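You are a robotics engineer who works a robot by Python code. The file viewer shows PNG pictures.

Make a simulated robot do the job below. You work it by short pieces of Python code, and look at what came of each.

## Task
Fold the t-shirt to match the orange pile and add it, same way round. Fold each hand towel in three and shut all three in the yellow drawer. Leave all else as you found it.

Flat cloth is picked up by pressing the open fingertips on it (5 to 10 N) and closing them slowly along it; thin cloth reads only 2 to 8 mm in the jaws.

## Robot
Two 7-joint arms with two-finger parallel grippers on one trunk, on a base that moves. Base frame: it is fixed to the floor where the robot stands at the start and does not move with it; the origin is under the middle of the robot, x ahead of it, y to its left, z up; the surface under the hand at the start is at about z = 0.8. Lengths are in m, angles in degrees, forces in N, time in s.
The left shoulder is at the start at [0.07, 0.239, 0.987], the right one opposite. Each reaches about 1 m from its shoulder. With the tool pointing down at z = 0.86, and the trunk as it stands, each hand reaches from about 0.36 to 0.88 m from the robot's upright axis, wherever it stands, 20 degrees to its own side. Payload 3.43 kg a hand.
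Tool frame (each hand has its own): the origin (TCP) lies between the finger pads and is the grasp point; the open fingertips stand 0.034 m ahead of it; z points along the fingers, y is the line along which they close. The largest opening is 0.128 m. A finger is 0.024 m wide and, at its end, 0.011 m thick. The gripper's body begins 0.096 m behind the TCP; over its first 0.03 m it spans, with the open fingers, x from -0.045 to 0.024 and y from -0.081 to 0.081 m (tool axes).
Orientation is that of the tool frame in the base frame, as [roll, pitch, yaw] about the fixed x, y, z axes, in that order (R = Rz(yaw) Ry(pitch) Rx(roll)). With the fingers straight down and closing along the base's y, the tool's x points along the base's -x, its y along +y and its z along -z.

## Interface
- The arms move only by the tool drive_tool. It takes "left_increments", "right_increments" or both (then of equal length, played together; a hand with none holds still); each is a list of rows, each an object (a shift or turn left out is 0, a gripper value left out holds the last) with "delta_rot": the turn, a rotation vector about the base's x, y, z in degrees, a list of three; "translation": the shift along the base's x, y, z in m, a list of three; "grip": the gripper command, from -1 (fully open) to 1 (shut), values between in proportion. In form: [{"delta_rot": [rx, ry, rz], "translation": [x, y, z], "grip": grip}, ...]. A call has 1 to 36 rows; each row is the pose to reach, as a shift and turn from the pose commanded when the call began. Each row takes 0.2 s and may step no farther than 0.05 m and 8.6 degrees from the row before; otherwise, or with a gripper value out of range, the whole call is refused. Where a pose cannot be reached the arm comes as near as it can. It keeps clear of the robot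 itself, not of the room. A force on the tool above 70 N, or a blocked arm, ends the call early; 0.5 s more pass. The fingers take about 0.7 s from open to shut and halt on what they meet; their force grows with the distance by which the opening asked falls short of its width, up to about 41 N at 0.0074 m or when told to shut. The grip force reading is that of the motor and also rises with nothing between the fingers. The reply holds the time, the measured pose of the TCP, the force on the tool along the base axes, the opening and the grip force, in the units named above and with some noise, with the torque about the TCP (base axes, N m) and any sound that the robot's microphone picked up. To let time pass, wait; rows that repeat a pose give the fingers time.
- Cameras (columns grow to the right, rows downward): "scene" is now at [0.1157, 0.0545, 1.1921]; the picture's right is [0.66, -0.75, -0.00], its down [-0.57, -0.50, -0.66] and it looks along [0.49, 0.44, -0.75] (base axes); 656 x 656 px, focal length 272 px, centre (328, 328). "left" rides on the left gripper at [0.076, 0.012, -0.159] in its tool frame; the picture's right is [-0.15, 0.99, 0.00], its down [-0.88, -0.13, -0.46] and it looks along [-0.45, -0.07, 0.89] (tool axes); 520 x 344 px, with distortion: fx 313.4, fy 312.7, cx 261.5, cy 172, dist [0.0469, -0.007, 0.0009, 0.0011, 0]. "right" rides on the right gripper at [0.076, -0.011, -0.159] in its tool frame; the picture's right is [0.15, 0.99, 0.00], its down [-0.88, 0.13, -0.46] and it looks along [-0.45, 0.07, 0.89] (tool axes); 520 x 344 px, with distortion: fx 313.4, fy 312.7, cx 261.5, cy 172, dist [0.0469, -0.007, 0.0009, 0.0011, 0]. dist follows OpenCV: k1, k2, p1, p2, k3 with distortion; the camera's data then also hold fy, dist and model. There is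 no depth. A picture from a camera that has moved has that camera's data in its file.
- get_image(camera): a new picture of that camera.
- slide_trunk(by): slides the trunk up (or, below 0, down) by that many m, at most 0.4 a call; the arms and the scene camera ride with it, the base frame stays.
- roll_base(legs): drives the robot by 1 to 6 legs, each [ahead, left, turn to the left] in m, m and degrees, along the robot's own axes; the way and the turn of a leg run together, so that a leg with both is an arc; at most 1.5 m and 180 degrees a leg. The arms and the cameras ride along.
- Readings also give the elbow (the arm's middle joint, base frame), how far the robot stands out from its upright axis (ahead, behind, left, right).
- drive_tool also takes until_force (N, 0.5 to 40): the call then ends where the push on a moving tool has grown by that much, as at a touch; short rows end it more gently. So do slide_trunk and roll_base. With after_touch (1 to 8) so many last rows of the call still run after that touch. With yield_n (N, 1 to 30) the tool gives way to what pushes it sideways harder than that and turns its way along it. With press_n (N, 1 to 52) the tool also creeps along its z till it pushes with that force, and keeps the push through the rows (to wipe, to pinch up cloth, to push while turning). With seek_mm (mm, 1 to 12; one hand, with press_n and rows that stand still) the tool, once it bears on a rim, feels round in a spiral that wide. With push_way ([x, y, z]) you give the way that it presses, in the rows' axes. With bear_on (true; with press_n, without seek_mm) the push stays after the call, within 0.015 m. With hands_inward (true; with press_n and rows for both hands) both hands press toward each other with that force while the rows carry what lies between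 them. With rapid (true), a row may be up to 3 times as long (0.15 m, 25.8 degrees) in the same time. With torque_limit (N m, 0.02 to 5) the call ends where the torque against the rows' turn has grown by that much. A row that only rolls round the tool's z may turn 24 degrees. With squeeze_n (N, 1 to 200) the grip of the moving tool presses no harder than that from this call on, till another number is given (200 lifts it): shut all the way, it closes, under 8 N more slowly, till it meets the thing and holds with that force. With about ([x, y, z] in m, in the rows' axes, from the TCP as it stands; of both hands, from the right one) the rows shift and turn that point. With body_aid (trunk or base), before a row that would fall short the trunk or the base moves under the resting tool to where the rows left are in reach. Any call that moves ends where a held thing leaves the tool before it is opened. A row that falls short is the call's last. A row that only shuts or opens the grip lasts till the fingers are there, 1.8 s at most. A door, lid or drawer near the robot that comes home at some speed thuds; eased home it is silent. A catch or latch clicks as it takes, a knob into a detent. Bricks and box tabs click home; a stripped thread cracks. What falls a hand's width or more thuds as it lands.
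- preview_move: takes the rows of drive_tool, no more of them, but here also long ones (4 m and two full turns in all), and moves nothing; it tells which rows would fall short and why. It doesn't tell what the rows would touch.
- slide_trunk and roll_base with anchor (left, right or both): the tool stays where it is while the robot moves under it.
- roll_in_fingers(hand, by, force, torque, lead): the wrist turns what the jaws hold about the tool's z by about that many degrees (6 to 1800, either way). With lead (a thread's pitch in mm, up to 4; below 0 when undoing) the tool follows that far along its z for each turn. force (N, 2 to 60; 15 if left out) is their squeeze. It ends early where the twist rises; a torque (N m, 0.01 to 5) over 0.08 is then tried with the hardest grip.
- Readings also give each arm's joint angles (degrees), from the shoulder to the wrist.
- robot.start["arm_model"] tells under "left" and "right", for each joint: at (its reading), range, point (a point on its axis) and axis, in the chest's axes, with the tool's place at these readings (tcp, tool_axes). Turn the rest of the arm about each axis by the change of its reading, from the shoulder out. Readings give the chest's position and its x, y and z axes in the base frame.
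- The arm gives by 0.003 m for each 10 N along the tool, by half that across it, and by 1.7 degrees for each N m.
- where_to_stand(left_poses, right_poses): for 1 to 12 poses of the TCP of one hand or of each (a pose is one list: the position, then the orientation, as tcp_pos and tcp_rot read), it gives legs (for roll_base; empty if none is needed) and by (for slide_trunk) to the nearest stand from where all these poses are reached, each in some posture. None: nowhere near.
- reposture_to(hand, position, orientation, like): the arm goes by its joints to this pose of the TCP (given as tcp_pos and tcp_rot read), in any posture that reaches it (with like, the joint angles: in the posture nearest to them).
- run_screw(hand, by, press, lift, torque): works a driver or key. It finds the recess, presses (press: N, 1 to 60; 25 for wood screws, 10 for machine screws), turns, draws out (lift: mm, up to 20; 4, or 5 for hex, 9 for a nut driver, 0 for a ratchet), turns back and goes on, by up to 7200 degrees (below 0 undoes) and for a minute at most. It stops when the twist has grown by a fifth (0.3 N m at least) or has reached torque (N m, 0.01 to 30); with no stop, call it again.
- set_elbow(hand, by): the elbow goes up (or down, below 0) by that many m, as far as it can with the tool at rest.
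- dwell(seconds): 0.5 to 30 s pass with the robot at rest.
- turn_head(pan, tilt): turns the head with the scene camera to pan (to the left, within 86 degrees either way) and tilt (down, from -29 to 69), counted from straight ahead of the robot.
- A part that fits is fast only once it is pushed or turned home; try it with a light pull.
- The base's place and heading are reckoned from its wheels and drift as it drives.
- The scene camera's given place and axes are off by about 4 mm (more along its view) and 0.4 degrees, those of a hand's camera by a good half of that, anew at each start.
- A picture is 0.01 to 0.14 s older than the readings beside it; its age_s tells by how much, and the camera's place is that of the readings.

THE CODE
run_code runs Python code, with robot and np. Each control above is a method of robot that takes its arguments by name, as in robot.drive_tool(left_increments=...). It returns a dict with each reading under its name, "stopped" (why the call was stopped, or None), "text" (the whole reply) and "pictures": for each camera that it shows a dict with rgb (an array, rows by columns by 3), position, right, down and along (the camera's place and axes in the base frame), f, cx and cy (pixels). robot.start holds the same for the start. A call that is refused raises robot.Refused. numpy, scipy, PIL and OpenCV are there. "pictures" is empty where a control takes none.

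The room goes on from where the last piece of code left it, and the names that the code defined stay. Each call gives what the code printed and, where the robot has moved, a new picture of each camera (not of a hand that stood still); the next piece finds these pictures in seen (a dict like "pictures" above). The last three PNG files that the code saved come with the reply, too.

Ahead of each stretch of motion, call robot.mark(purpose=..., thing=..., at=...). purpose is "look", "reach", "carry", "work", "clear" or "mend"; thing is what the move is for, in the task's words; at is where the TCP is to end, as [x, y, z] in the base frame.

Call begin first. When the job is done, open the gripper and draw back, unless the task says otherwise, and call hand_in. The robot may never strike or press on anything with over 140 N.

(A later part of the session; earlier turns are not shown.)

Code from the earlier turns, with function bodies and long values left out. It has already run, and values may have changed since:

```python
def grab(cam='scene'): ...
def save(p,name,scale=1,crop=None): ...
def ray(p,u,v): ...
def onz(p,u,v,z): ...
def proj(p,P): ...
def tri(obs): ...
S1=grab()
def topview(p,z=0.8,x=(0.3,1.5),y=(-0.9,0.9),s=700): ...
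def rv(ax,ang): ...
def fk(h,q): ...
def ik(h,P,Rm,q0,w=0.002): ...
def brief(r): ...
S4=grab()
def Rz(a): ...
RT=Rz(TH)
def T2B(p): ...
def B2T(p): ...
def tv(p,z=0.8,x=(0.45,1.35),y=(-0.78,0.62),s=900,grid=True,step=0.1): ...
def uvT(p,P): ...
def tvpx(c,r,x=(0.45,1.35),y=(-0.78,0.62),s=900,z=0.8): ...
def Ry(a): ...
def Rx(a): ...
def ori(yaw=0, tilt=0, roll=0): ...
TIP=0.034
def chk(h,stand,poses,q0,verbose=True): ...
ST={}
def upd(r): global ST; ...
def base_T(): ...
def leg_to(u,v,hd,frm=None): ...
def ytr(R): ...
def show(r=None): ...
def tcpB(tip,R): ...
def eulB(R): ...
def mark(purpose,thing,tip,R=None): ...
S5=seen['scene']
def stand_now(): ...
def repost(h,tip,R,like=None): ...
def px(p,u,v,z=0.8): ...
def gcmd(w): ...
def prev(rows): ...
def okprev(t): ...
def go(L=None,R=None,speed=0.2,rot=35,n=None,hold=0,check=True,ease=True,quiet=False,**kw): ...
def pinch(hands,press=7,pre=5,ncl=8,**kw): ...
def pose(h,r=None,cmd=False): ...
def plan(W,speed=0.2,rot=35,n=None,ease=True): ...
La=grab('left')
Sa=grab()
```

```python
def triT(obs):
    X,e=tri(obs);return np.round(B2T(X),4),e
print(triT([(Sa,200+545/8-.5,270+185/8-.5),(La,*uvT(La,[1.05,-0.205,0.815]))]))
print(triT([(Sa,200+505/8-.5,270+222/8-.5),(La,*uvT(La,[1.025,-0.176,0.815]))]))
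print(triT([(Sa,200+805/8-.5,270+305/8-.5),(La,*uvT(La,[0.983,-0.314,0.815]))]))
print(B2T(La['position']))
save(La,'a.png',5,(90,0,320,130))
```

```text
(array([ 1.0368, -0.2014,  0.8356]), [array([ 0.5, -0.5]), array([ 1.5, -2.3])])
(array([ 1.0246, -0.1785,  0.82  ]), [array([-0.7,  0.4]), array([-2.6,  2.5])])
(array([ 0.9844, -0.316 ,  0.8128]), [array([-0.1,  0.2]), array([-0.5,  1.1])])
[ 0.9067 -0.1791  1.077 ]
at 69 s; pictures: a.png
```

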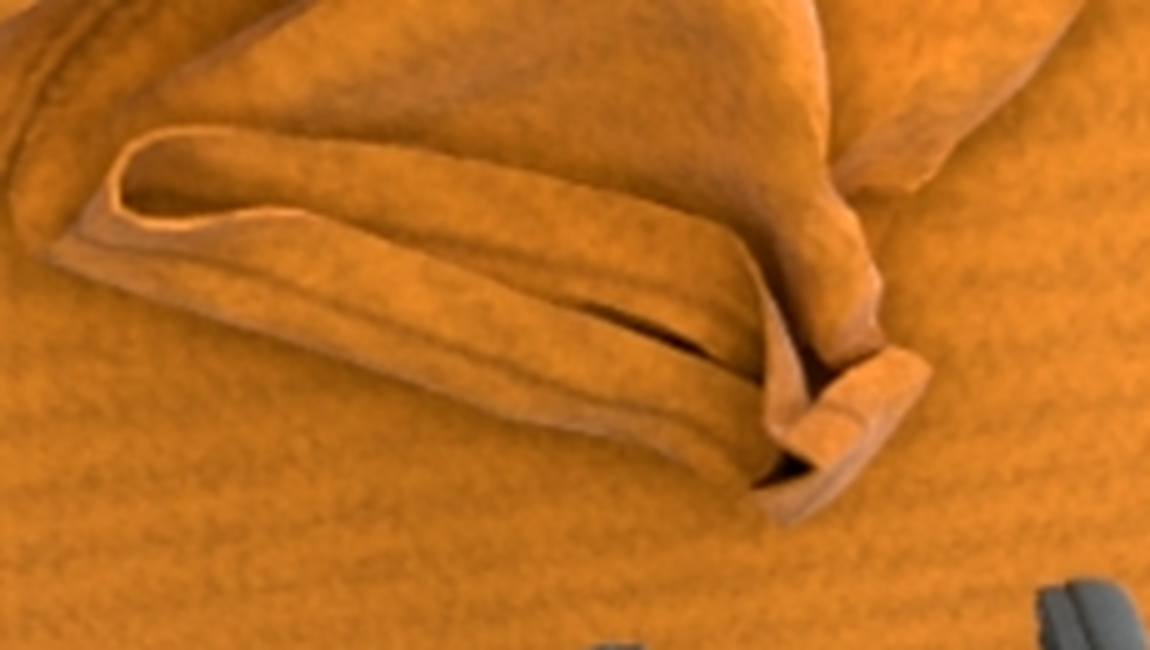

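```python
mark('mend','t-shirt',[1.03,-0.19,0.818])
go(L=[([1.03,-0.19,0.818],ori(0,14),0.055)],speed=0.1)
r=upd(robot.drive_tool(left_increments=[{'grip':0.4},{'grip':0.7},{'grip':1.0},{'grip':1.0}]));show()
if ST['left_width']>0.0012:
    mark('mend','t-shirt',[0.73,-0.185,0.96])
    go(L=[([0.99,-0.188,0.89],ori(0,10)),([0.86,-0.186,0.975],ori(0,8)),([0.73,-0.182,0.965],ori(0,5))],
       R=[([0.89,-0.662,0.84],ori(0,-8)),([0.83,-0.662,0.88],ori(0,-3)),([0.765,-0.662,0.882],ori(0,3))],speed=0.14)
save(grab(),'c.png',5,(190,240,440,400))
```

```text
t=71.7 stop=None base=[ 0.218 -0.423  0.6  ] cz=1.317
  l tip=[ 1.03  -0.189  0.818] ytr=[-0.1 14.4  0. ] F=[-0.  -0.2  0.5] w=0.0539 gf=0.0 q=[62, 20, -66, 54, 54, -71, 30] elb=[ 0.65 -0.06  1.13]
  r tip=[ 0.906 -0.662  0.817] ytr=[  0.2 -12.4  -0.1] F=[ 0.  -0.8  1. ] w=0.0029 gf=41.2 q=[62, 24, -68, 56, 70, -94, 29] elb=[ 0.65 -0.8   1.14]
t=73.5 stop=None base=[ 0.218 -0.423  0.6  ] cz=1.317
  l tip=[ 1.031 -0.189  0.818] ytr=[-0.1 14.2  0. ] F=[-0.6 -0.7  0.6] w=0.0038 gf=30.5 q=[62, 20, -66, 53, 54, -72, 29] elb=[ 0.65 -0.06  1.13]
  r tip=[ 0.906 -0.662  0.817] ytr=[  0.2 -12.4  -0.1] F=[ 0.1 -0.6  0.9] w=0.0029 gf=40.6 q=[62, 24, -68, 56, 70, -94, 29] elb=[ 0.65 -0.8   1.14]
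t=77.6 stop=None base=[ 0.218 -0.423  0.6  ] cz=1.317
  l tip=[ 0.73  -0.182  0.966] ytr=[0.  5.2 0.2] F=[ 0.1 -0.9 -0.3] w=0.0038 gf=31.0 q=[58, 47, -63, 124, 68, -102, 68] elb=[0.56 0.11 1.16]
  r tip=[ 0.765 -0.662  0.882] ytr=[-0.2  3.   0. ] F=[ 0.7  0.7 -0.1] w=0.0029 gf=40.7 q=[53, 45, -66, 113, 62, -94, 61] elb=[ 0.56 -0.94  1.13]
at 78 s; pictures: scene, right, left, c.png
```

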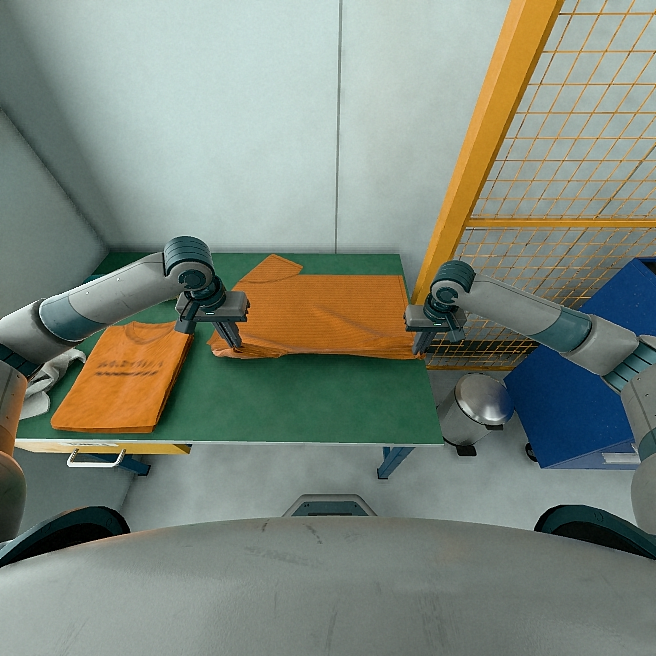

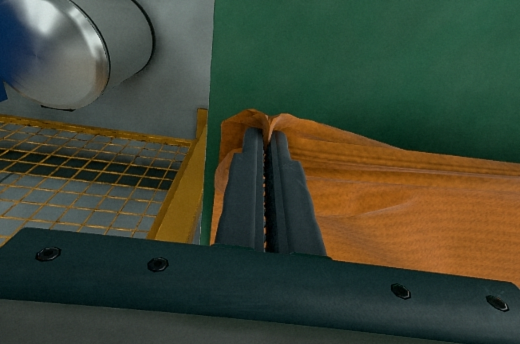

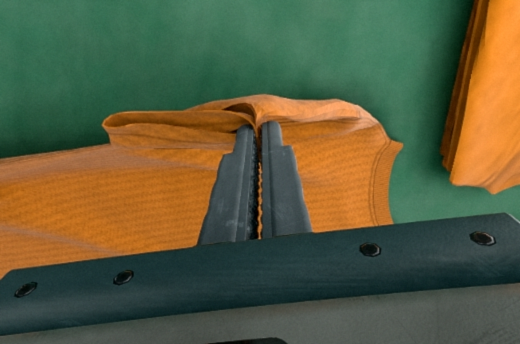

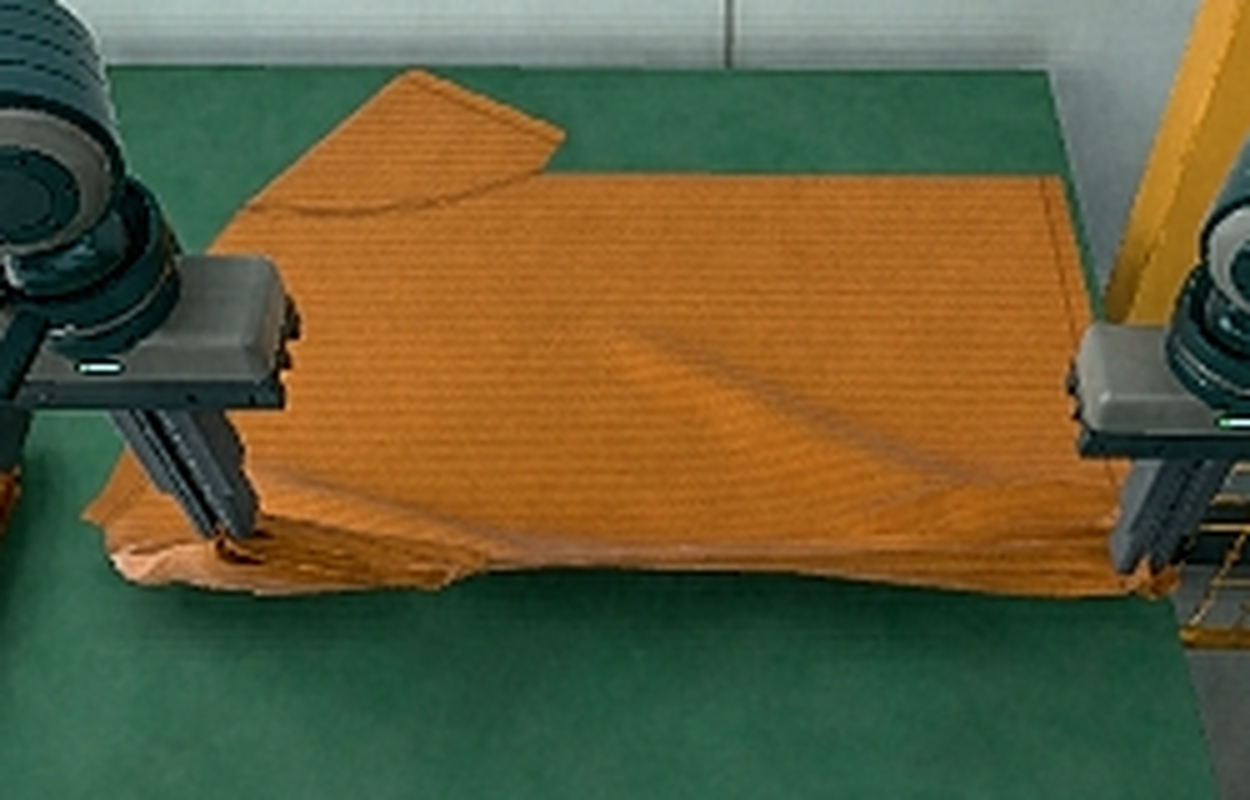

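```python
mark('work','t-shirt',[0.93,-0.18,0.835])
go(L=[([0.80,-0.182,0.952],ori(0,2)),([0.88,-0.182,0.91],ori(0,-4)),([0.928,-0.182,0.838],ori(0,-10))],
   R=[([0.80,-0.664,0.868],ori(0,-3)),([0.84,-0.666,0.848],ori(0,-10)),([0.86,-0.668,0.822],ori(0,-16))],speed=0.12)
save(tv(grab(),x=(0.7,1.35),y=(-0.78,0.1),s=1400,step=0.05),'a.png')
```

```text
t=80.8 stop=None base=[ 0.218 -0.423  0.6  ] cz=1.317
  l tip=[ 0.928 -0.182  0.838] ytr=[ -0.1 -10.2  -0.3] F=[-0.2 -0.5  0. ] w=0.0038 gf=30.9 q=[64, 20, -67, 52, 68, -94, 27] elb=[ 0.66 -0.06  1.15]
  r tip=[ 0.86  -0.668  0.822] ytr=[  0.  -15.8   0.2] F=[-0.1 -0.5  0.8] w=0.0029 gf=40.8 q=[60, 28, -68, 66, 72, -98, 34] elb=[ 0.64 -0.83  1.13]
at 81 s; pictures: scene, right, left, a.png
```

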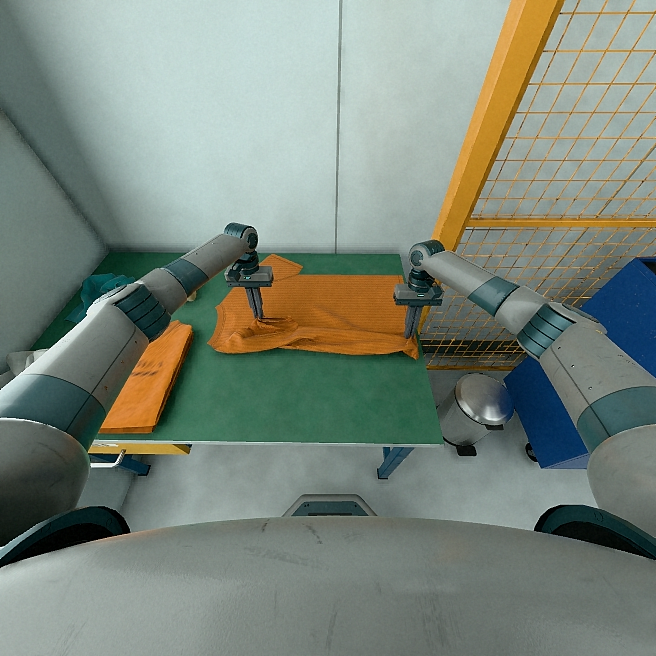

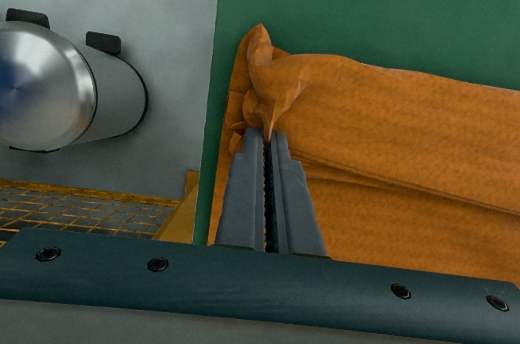

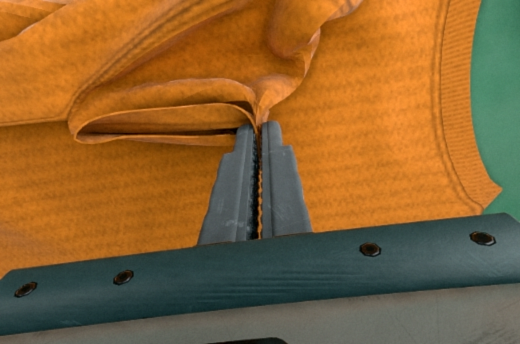

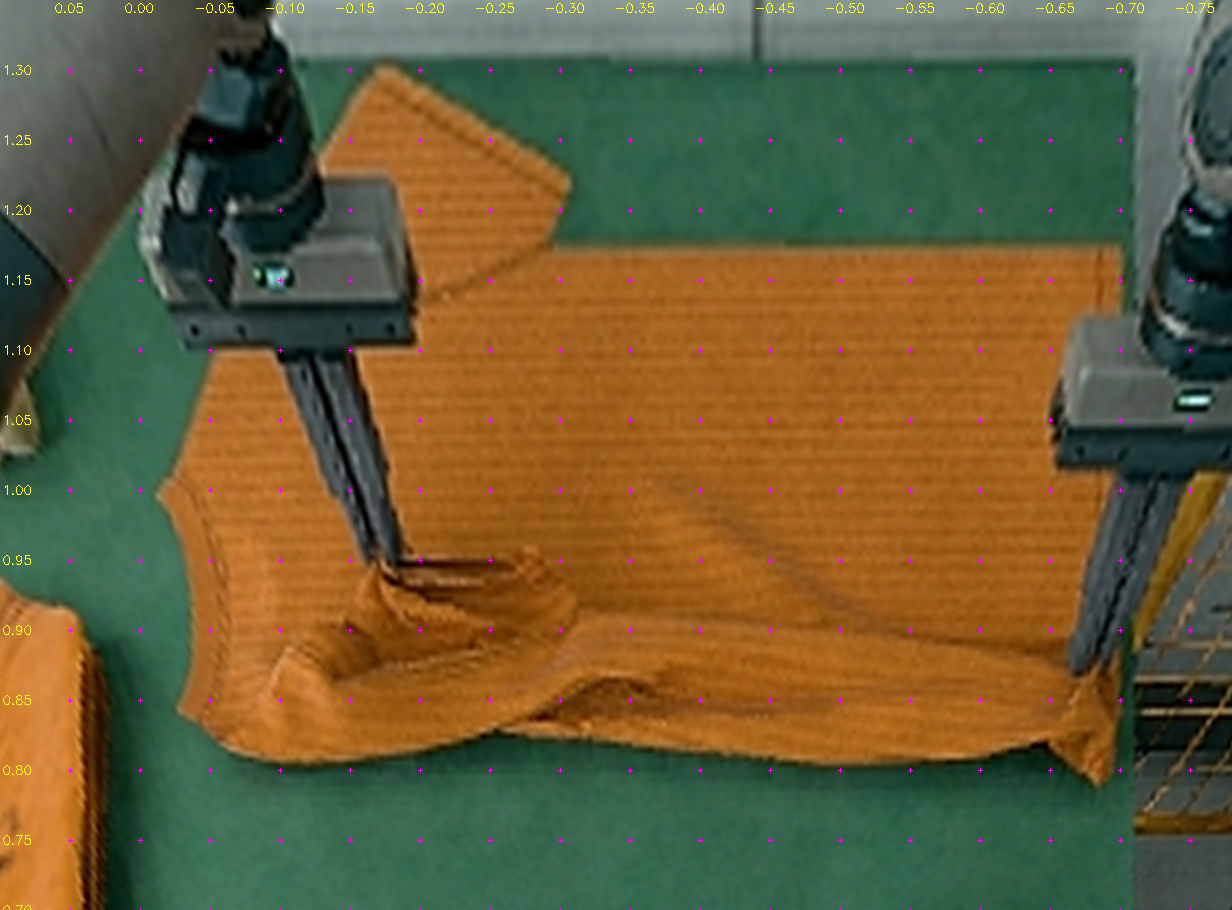

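```python
mark('mend','t-shirt',[0.585,-0.18,0.825])
go(L=[([0.86,-0.182,0.92],ori(0,-4)),([0.76,-0.18,0.945],ori(0,0)),([0.65,-0.178,0.89],ori(0,4)),([0.58,-0.175,0.825],ori(0,8))],
   R=[([0.83,-0.668,0.855],ori(0,-8)),([0.78,-0.668,0.87],ori(0,2)),([0.725,-0.668,0.848],ori(0,12)),([0.69,-0.668,0.82],ori(0,18))],speed=0.14)
save(tv(grab(),x=(0.45,1.35),y=(-0.78,0.1),s=1200,step=0.05),'a.png')
```

```text
t=85.3 stop=None base=[ 0.218 -0.423  0.6  ] cz=1.317
  l tip=[ 0.58  -0.176  0.825] ytr=[0.4 7.9 0.1] F=[ 1.6 -1.8  0.1] w=0.0038 gf=30.6 q=[35, 54, -72, 139, 40, -92, 78] elb=[0.45 0.15 1.1 ]
  r tip=[ 0.69  -0.667  0.82 ] ytr=[-0.2 17.7  0.1] F=[ 0.3  1.7 -0.2] w=0.0029 gf=40.8 q=[39, 53, -72, 129, 35, -84, 74] elb=[ 0.48 -0.98  1.1 ]
at 86 s; pictures: scene, right, left, a.png
```

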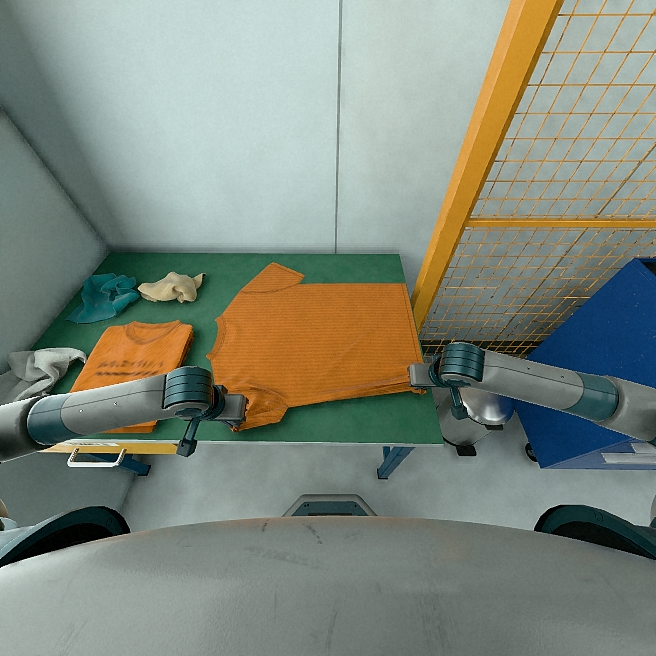

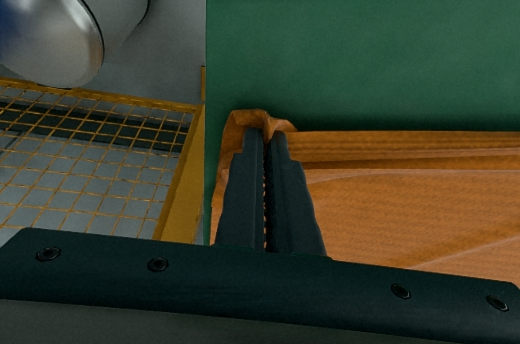

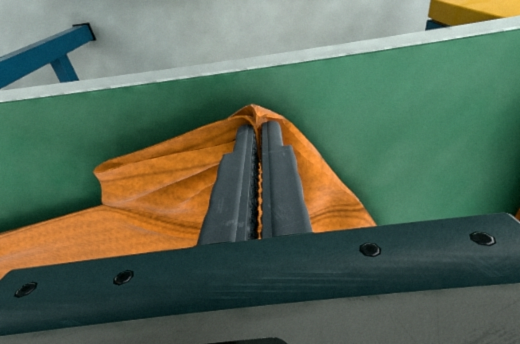

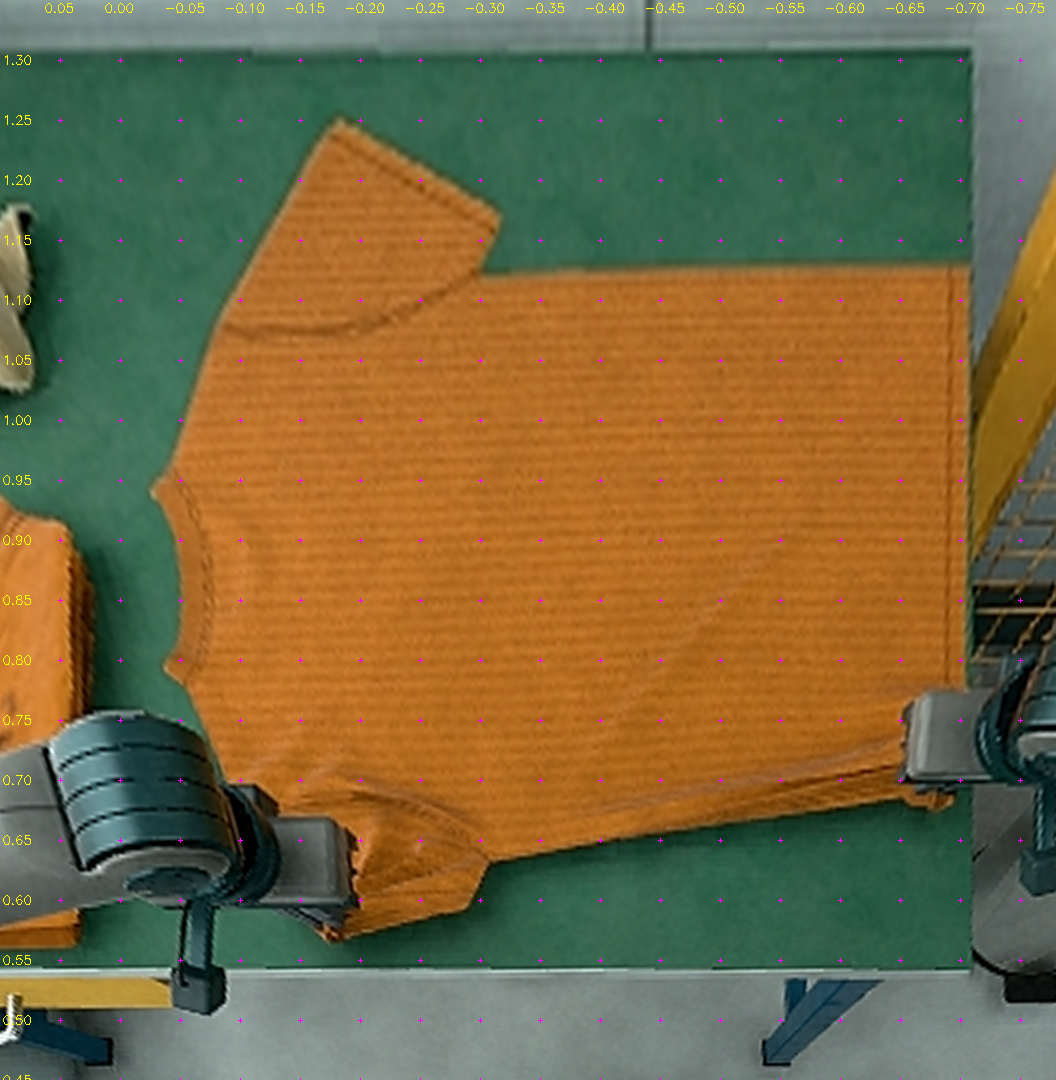

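```python
mark('work','t-shirt',[0.885,-0.19,0.827])
go(L=[([0.62,-0.183,0.885],ori(0,5)),([0.725,-0.188,0.925],ori(0,0)),([0.835,-0.19,0.885],ori(0,-8)),([0.885,-0.19,0.828],ori(0,-14))],
   R=[([0.705,-0.667,0.842],ori(0,12)),([0.745,-0.667,0.858],ori(0,2)),([0.79,-0.667,0.843],ori(0,-10)),([0.812,-0.667,0.82],ori(0,-18))],speed=0.13)
save(tv(grab(),x=(0.6,1.3),y=(-0.78,0.1),s=1400,step=0.05),'a.png')
```

```text
t=89.6 stop=None base=[ 0.218 -0.423  0.6  ] cz=1.316
  l tip=[ 0.885 -0.19   0.827] ytr=[ -0.3 -13.7  -0.2] F=[-0.5 -0.4  0.2] w=0.0038 gf=30.4 q=[62, 23, -67, 60, 70, -97, 32] elb=[ 0.64 -0.04  1.13]
  r tip=[ 0.811 -0.668  0.82 ] ytr=[  0.2 -17.6   0. ] F=[-0.1 -0.5  1.4] w=0.0029 gf=40.5 q=[57, 33, -69, 76, 75, -99, 41] elb=[ 0.62 -0.86  1.12]
at 90 s; pictures: scene, right, left, a.png
```

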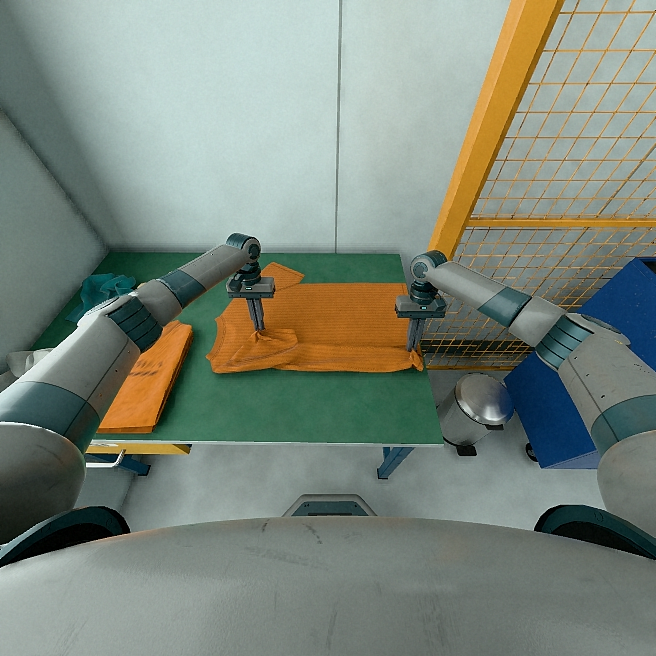

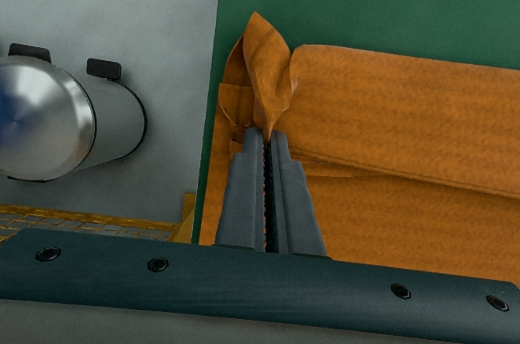

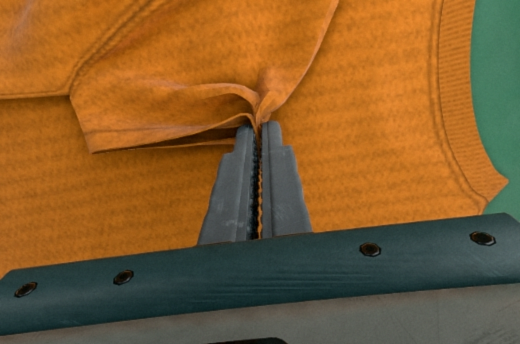

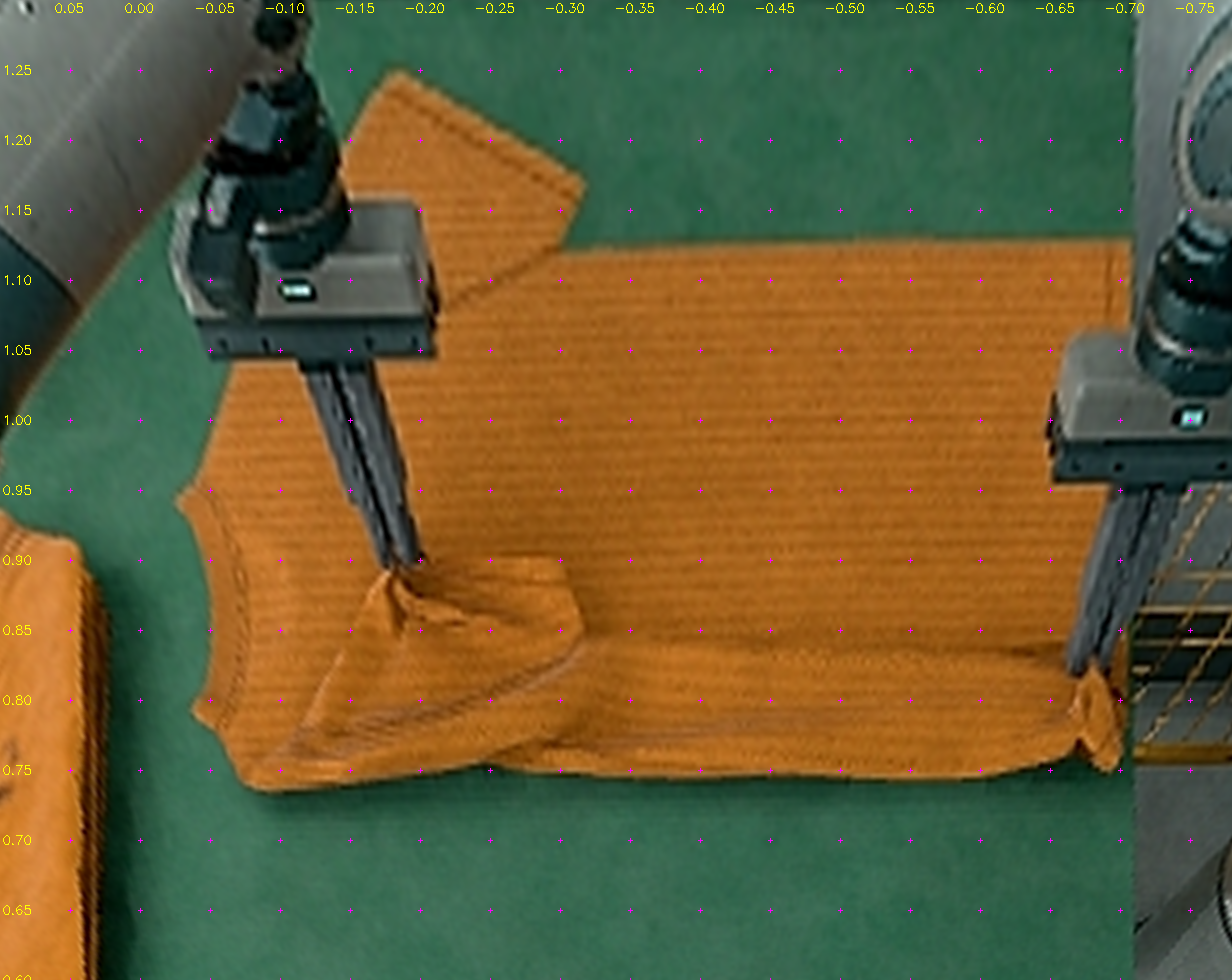

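```python
mark('work','t-shirt',[0.897,-0.19,0.816])
go(L=[([0.897,-0.188,0.816],ori(0,-16))],R=[([0.826,-0.668,0.813],ori(0,-20))],speed=0.04,quiet=True)
mark('clear','t-shirt',[0.95,-0.19,0.92])
go(L=[(None,None,0.045),([0.912,-0.188,0.85],ori(0,-10)),([0.95,-0.19,0.92],ori(0,8))],
   R=[(None,None,0.045),([0.84,-0.668,0.845],ori(0,-14)),([0.88,-0.665,0.92],ori(0,0))],speed=0.12)
Sa=grab()
save(tv(Sa,x=(0.6,1.3),y=(-0.78,0.1),s=1400,step=0.05),'a.png')
```

```text
t=99.5 stop=None base=[ 0.218 -0.423  0.6  ] cz=1.317
  l tip=[ 0.95 -0.19  0.92] ytr=[ 0.1  7.8 -0.1] F=[ 0.  -0.3 -0.1] w=0.0447 gf=0.0 q=[65, 30, -66, 78, 62, -90, 42] elb=[0.64 0.01 1.17]
  r tip=[ 0.881 -0.666  0.92 ] ytr=[ 0.1 -0.2 -0.1] F=[ 0.1 -0.6 -0.1] w=0.0449 gf=0.1 q=[64, 37, -67, 88, 69, -96, 46] elb=[ 0.62 -0.89  1.17]
at 99 s; pictures: scene, right, left, a.png
```

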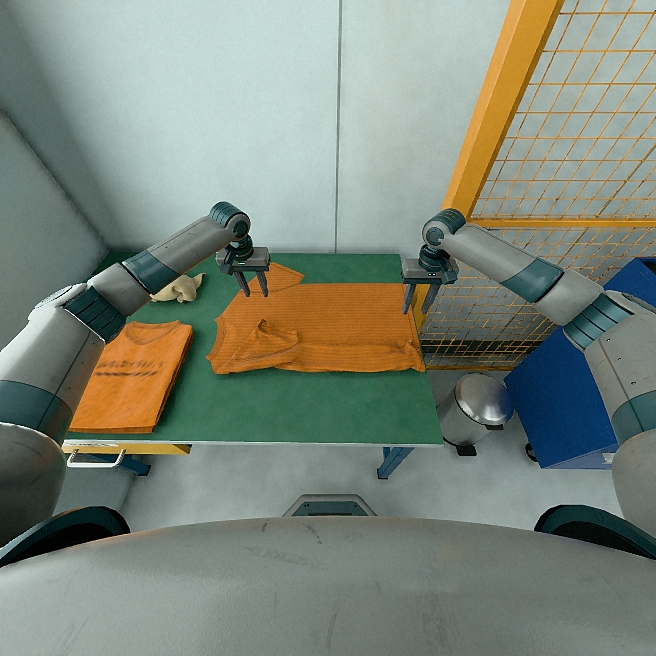

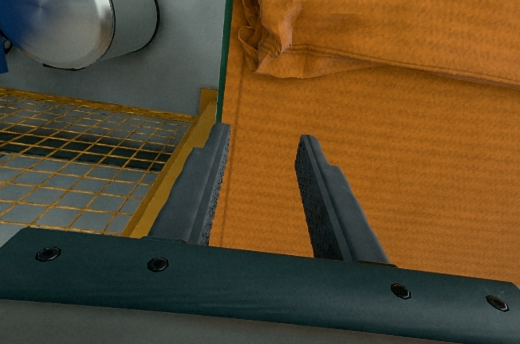

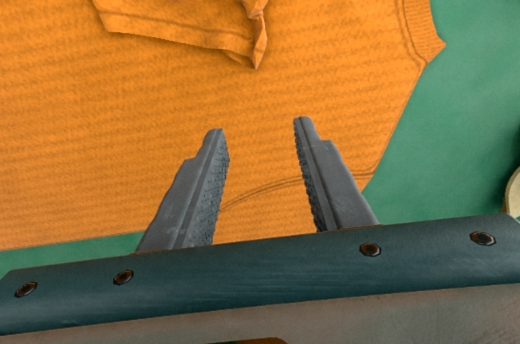

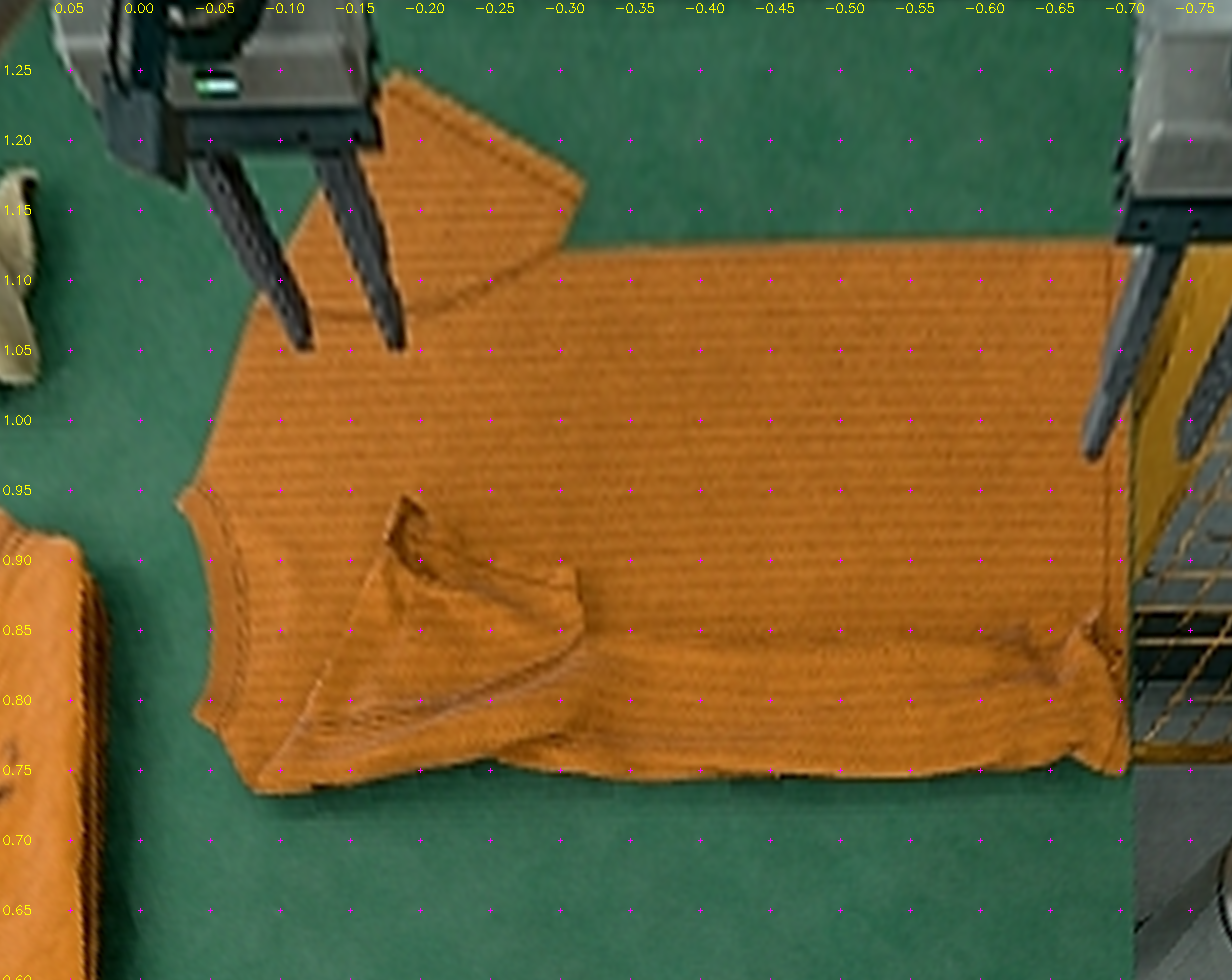

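```python
ql=ST['left_joint angles'];qr=ST['right_joint angles']
for st in [(0.33,-0.423,0.6,1.317),(0.33,-0.423,0.6,1.24)]:
    print(st)
    chk('left',st,[([1.238,-0.195,0.87],ori(0,25)),([1.238,-0.195,0.8],ori(0,25)),([1.0,-0.195,0.97],ori(0,38)),([0.81,-0.195,0.825],ori(0,50))],ql)
    for y in (90,-90):
        def o2(t): return Ry(-np.radians(t))@ori(y)
        chk('right',st,[([1.11,-0.68,0.87],o2(0)),([1.11,-0.68,0.8],o2(0)),([1.02,-0.68,0.88],o2(20)),([0.93,-0.68,0.82],o2(45))],qr)
print(ST['stands out'])
```

```text
(0.33, -0.423, 0.6, 1.317)
l [ 1.24 -0.2   0.87] [ 70.  10. -68.  28.  57. -57.  18.] err 0.000 0.0 elb [ 0.8  -0.13  1.18]
l [ 1.24 -0.2   0.8 ] [ 67.   3. -65.  10.  59. -45.   8.] err 0.007 1.7 elb [ 0.79 -0.19  1.16]
l [ 1.   -0.2   0.97] [ 81.  -1. -62.   4.  61. -92.   4.] err 0.138 46.8 elb [ 0.82 -0.21  1.27]
l [ 0.81 -0.2   0.82] [  18.   -2. -110.    4.  -64.  -96.  170.] err 0.183 61.6 elb [ 0.51 -0.23  0.91]
r [ 1.11 -0.68  0.87] [ 70.  21. -74.  45.  71. -83. -67.] err 0.000 0.0 elb [ 0.79 -0.78  1.19]
r [ 1.11 -0.68  0.8 ] [ 67.  16. -74.  32.  70. -76. -73.] err 0.000 0.0 elb [ 0.79 -0.74  1.16]
r [ 1.02 -0.68  0.88] [ 57.  42. -69.  97.  50. -78. -37.] err 0.000 0.0 elb [ 0.69 -0.92  1.14]
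r [ 0.93 -0.68  0.82] [ 32.  50. -69. 118.   4. -67. -14.] err 0.000 0.0 elb [ 0.57 -0.97  1.07]
r [ 1.11 -0.68  0.87] [ 66.  19. -61.  44.  60. -88. 111.] err 0.000 0.0 elb [ 0.79 -0.77  1.17]
r [ 1.11 -0.68  0.8 ] [ 64.  14. -61.  32.  59. -80. 105.] err 0.000 0.0 elb [ 0.79 -0.74  1.15]
r [ 1.02 -0.68  0.88] [ 49.  39. -56.  97.  45. -85. 136.] err 0.000 0.0 elb [ 0.68 -0.91  1.1 ]
r [ 0.93 -0.68  0.82] [ 22.  46. -55. 118.   4. -68. 156.] err 0.000 0.0 elb [ 0.54 -0.95  1.03]
(0.33, -0.423, 0.6, 1.24)
l [ 1.24 -0.2   0.87] [ 73.  15. -67.  40.  56. -66.  24.] err 0.000 0.0 elb [ 0.8  -0.1   1.13]
l [ 1.24 -0.2   0.8 ] [ 70.  11. -67.  30.  56. -58.  19.] err 0.000 0.0 elb [ 0.8  -0.13  1.11]
l [ 1.   -0.2   0.97] [ 60.  43. -60. 120.  40. -91.  62.] err 0.000 0.0 elb [0.68 0.09 1.09]
l [ 0.81 -0.2   0.82] [ 27.  52. -74. 142.  -9. -87.  80.] err 0.002 0.1 elb [0.53 0.14 0.99]
r [ 1.11 -0.68  0.87] [ 75.  24. -73.  51.  73. -90. -64.] err 0.000 0.0 elb [ 0.79 -0.8   1.15]
r [ 1.11 -0.68  0.8 ] [ 71.  21. -74.  45.  71. -84. -67.] err 0.000 0.0 elb [ 0.79 -0.78  1.12]
r [ 1.02 -0.68  0.88] [ 64.  44. -69. 101.  56. -84. -36.] err 0.000 0.0 elb [ 0.7  -0.93  1.11]
r [ 0.93 -0.68  0.82] [ 41.  53. -71. 126.  12. -75. -14.] err 0.000 0.0 elb [ 0.59 -0.98  1.04]
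r [ 1.11 -0.68  0.87] [ 70.  22. -59.  51.  61. -96. 114.] err 0.000 0.0 elb [ 0.79 -0.79  1.12]
r [ 1.11 -0.68  0.8 ] [ 67.  19. -60.  45.  59. -89. 111.] err 0.000 0.0 elb [ 0.79 -0.77  1.09]
r [ 1.02 -0.68  0.88] [ 55.  40. -54. 101.  50. -92. 138.] err 0.000 0.0 elb [ 0.7  -0.91  1.06]
r [ 0.93 -0.68  0.82] [ 29.  50. -56. 126.  11. -77. 156.] err 0.000 0.0 elb [ 0.57 -0.97  0.99]
[0.76, 0.3, 0.52, 0.56]
at 99 s; pictures: none, as the robot has not moved
```

```python
def o2(yaw,t,roll=0): return Rx(np.radians(roll))@Ry(-np.radians(t))@ori(yaw)   # lean toward +u by t, toward +v by roll, whatever the yaw
mark('reach','t-shirt',[1.23,-0.195,0.87])
r=upd(robot.roll_base(legs=[leg_to(0.33,-0.423,0.6)]));show();print(ST['stands out'])
go(L=[([1.23,-0.195,0.87],ori(0,30),0.068)],R=[([1.105,-0.685,0.87],o2(90,0),0.05)],speed=0.16,rot=40)
Sa=grab();La=grab('left');Ra=grab('right')
save(tv(La,z=0.802,x=(1.1,1.3),y=(-0.34,-0.08),s=3000,step=0.02),'a.png')
save(tv(Ra,z=0.802,x=(1.0,1.2),y=(-0.76,-0.56),s=3000,step=0.02),'b.png')
```

```text
t=101.6 stop=None base=[ 0.326 -0.424  0.7  ] cz=1.317
  l tip=[ 1.059 -0.19   0.921] ytr=[ 0.1  7.9 -0.2] F=[-0.4 -0.6  0.4] w=0.0447 gf=0.0 q=[65, 30, -66, 78, 62, -90, 42] elb=[0.75 0.01 1.17]
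  r tip=[ 0.989 -0.666  0.92 ] ytr=[ 0.1 -0.1 -0.1] F=[ 0.  -0.3  0.5] w=0.0449 gf=0.1 q=[64, 37, -67, 88, 69, -96, 47] elb=[ 0.73 -0.89  1.17]
[0.76, 0.3, 0.52, 0.56]
t=105.0 stop=stopped in row 14 (right hand): the force on the tool passed its limit at 98 N (the readings are from after the stop); the commanded pose is now the measured one base=[ 0.326 -0.424  0.8  ] cz=1.317
  l tip=[ 1.227 -0.195  0.87 ] ytr=[-0.  28.8 -0.3] F=[-0.8 -0.3  0.4] w=0.0684 gf=0.1 q=[65, 17, -65, 48, 47, -60, 29] elb=[ 0.77 -0.08  1.15]
  r tip=[ 1.108 -0.691  0.868] ytr=[82.6 -1.  -7.7] F=[-0.4 -0.2 -0.8] w=0.0481 gf=0.0 q=[69, 29, -77, 62, 67, -79, -49] elb=[ 0.77 -0.84  1.18]
at 105 s; hardest force stop 98 N; pictures: scene, right, left, a.png, b.png
```

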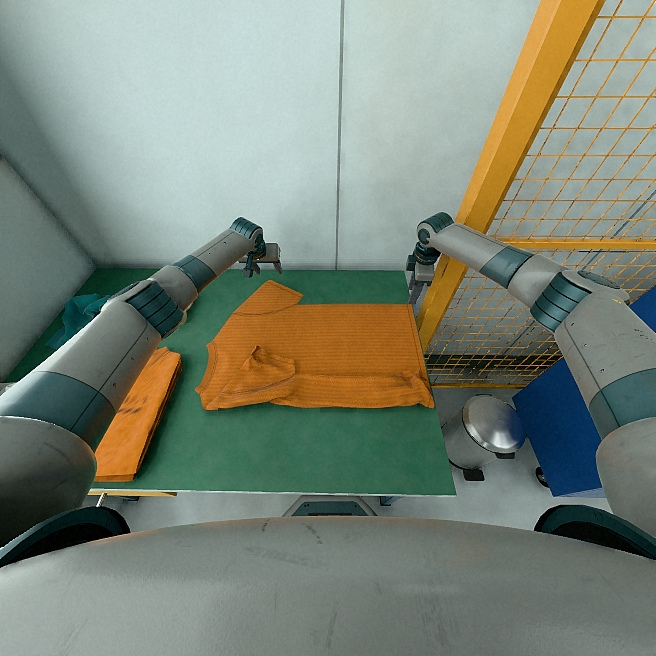

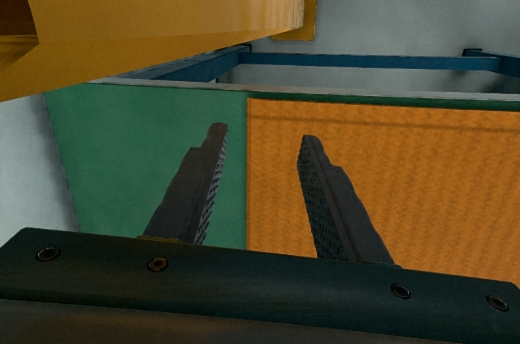

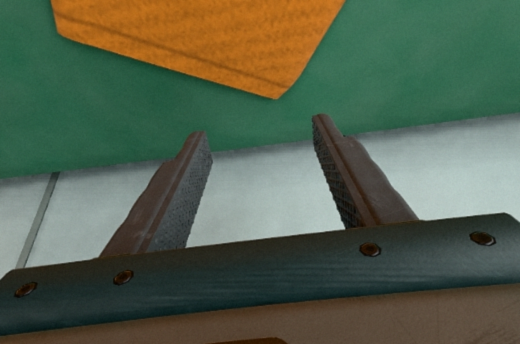

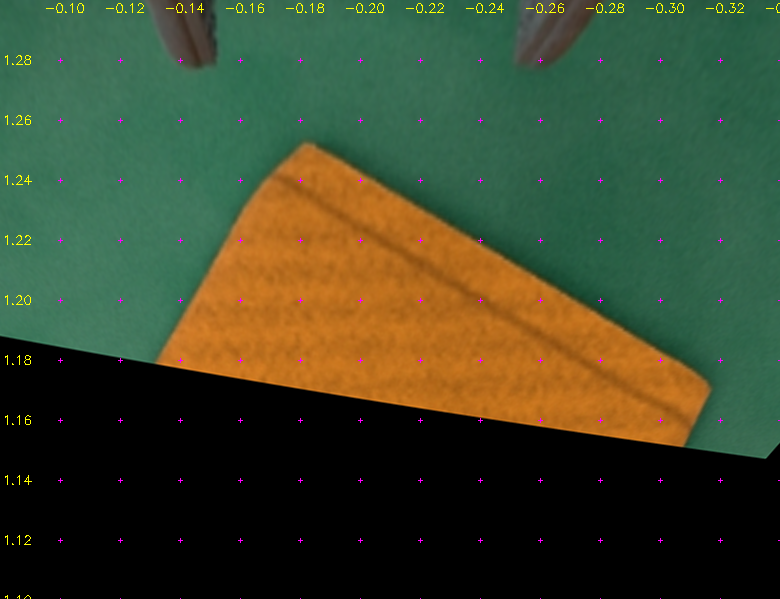

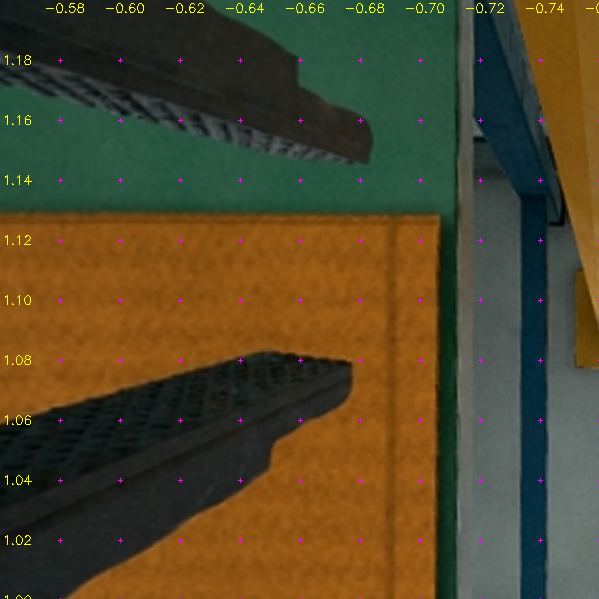

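```python
def bearing(p,u,v):
    o,d=ray(p,u,v);o=B2T(o);d=d@RT;return o[:2],d[:2]/np.linalg.norm(d[:2])
def cross2(obs):
    A=np.zeros((2,2));b=np.zeros(2)
    for p,u,v in obs:
        o,d=bearing(p,u,v);M=np.eye(2)-np.outer(d,d);A+=M;b+=M@o
    return np.linalg.solve(A,b)
def ymask_edges(p,row,c0,c1):
    a=p['rgb'][row,c0:c1].astype(int);m=(a[:,0]>120)&(a[:,0]-a[:,2]>80)
    runs=[];s=None
    for i,x in enumerate(np.r_[m,False]):
        if x and s is None:s=i
        if not x and s is not None:
            if i-s>8: runs.append((s+c0-.5,i+c0-.5))
            s=None
    return runs
E={}
for n,p,row,c0,c1 in [('S1',S1,40,460,580),('S5',S5,10,470,600),('Sa',Sa,100,470,620),('S4',S4,230,540,656)]:
    e=ymask_edges(p,row,c0,c1);print(n,e);E[n]=(p,row,e[0])
print('left edge',cross2([(p,e[0],row) for p,row,e in E.values()]))
print('right edge',cross2([(p,e[1],row) for p,row,e in E.values()]))
for p,row,e in E.values(): print(bearing(p,e[0],row),bearing(p,e[1],row)[1])
print('cam',B2T(Ra['position']),[bearing(Ra,u,v) for u,v in [(150,62),(60,88),(250,40),(100,30)]])
print('foot',px(Ra,316,40,0),px(Ra,275,38,0),px(Ra,300,30,0))
save(Sa,'a.png',3,(380,150,656,420))
```

```text
S1 [(495.5, 527.5)]
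S5 [(508.5, 560.5)]
Sa [(501.5, 552.5)]
S4 [(578.5, 614.5)]
left edge [ 1.1569 -0.7571]
right edge [ 1.1185 -0.8347]
(array([ 0.1359, -0.0294]), array([ 0.8137, -0.5812])) [ 0.7733 -0.634 ]
(array([ 0.3503, -0.4195]), array([ 0.9227, -0.3855])) [ 0.8796 -0.4756]
(array([ 0.4628, -0.4217]), array([ 0.8999, -0.436 ])) [ 0.8463 -0.5327]
(array([0.132 , 0.0013]), array([ 0.8044, -0.594 ])) [ 0.763  -0.6464]
cam [ 1.0831 -0.7621  1.0629] [(array([ 1.0831, -0.7621]), array([0.9719, 0.2356])), (array([ 1.0831, -0.7621]), array([0.9669, 0.2553])), (array([ 1.0831, -0.7621]), array([0.9657, 0.2596])), (array([ 1.0831, -0.7621]), array([0.9988, 0.049 ]))]
foot [ 1.0517 -0.7199  0.    ] [ 1.178 -0.723  0.   ] [ 1.1025 -0.7467  0.    ]
at 105 s; pictures: a.png
```

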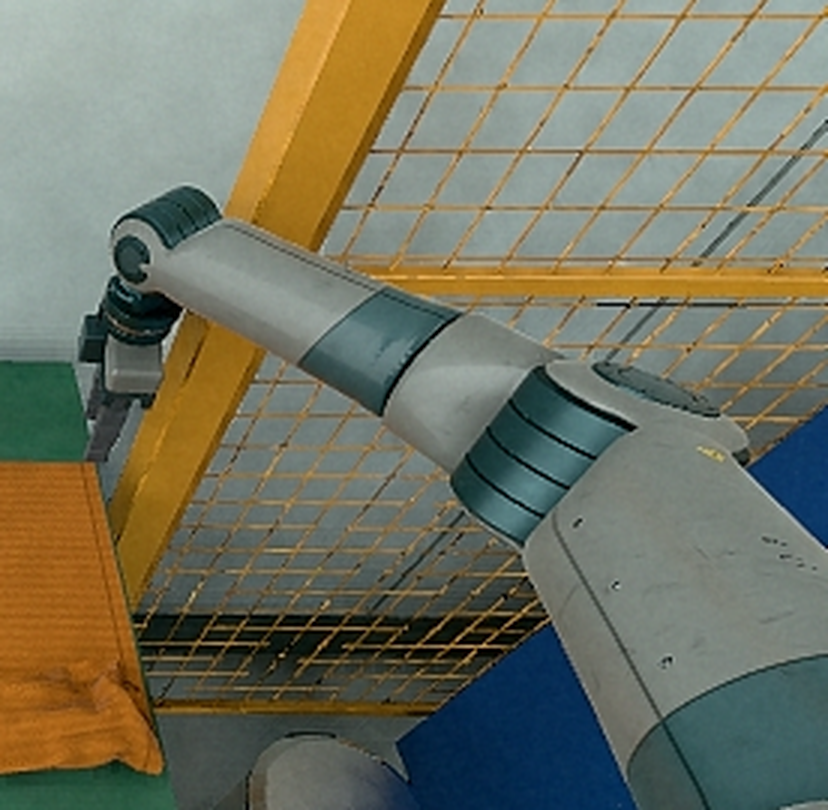

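```python
# simple clearance model: hand and forearm spheres against post, fence, walls
def hand_pts(tip,R):
    P=np.array(tip)-TIP*R[:,2]
    loc=[([0.085,0,-0.165],0.035),([0.06,0,-0.19],0.03),([-0.01,0.05,-0.125],0.042),([-0.01,-0.05,-0.125],0.042),([0,0,-0.19],0.05),([0,0,-0.236],0.062)]
    return [(P+R@np.array(a),r_) for a,r_ in loc]
def room_clear(p):
    def box(p,lo,hi): return np.linalg.norm(np.maximum(0,np.maximum(np.array(lo)-p,p-np.array(hi))))
    return min((box(p,[1.085,-0.83,0],[1.165,-0.752,3]),'post'),(box(p,[1.11,-3,0],[1.14,-0.8,3]),'fence'),(1.32-p[0],'back wall'),(0.525-p[1],'left wall'),(box(p,[0.542,-0.712,0.77],[1.31,0.53,0.80]),'table'))
def clear_of(tip,R): return min((room_clear(p)[0]-r_,room_clear(p)[1]) for p,r_ in hand_pts(tip,R))
for a in [([1.10,-0.685,0.868],o2(83,5,-15)),([1.11,-0.688,0.84],o2(90,0,-20)),([1.111,-0.688,0.812],o2(90,-1.5,-20))]: print(clear_of(*a))
print(clear_of([1.238,-0.194,0.806],ori(0,30)))
mark('reach','t-shirt',[1.111,-0.688,0.81])
go(L=[([1.232,-0.194,0.862],ori(0,30),0.074),([1.237,-0.194,0.84],ori(0,30),0.074),([1.236,-0.194,0.814],ori(0,30),0.074)],
   R=[([1.10,-0.683,0.868],o2(83,5,-15),0.046),([1.11,-0.688,0.84],o2(90,0,-20),0.043),([1.112,-0.690,0.814],o2(90,-1.5,-20),0.043)],speed=0.08,rot=20)
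```

```text
(np.float64(0.0037133654356922424), 'post')
(np.float64(0.017188135755005912), 'post')
(np.float64(0.01716481260457206), 'post')
(np.float64(0.10083905535310336), 'table')
t=108.8 stop=None base=[ 0.33  -0.421  0.7  ] cz=1.317
  l tip=[ 1.233 -0.195  0.815] ytr=[-0.2 30.1 -0.2] F=[-0.4 -0.4  0.9] w=0.0742 gf=0.0 q=[62, 13, -64, 36, 47, -51, 25] elb=[ 0.77 -0.11  1.13]
  r tip=[ 1.112 -0.689  0.816] ytr=[ 89.3 -19.6   3.4] F=[-0.2 -0.9  0.1] w=0.0420 gf=0.0 q=[71, 3, -84, 17, 62, -82, -71] elb=[ 0.8  -0.65  1.18]
at 109 s; pictures: scene, right, left
```

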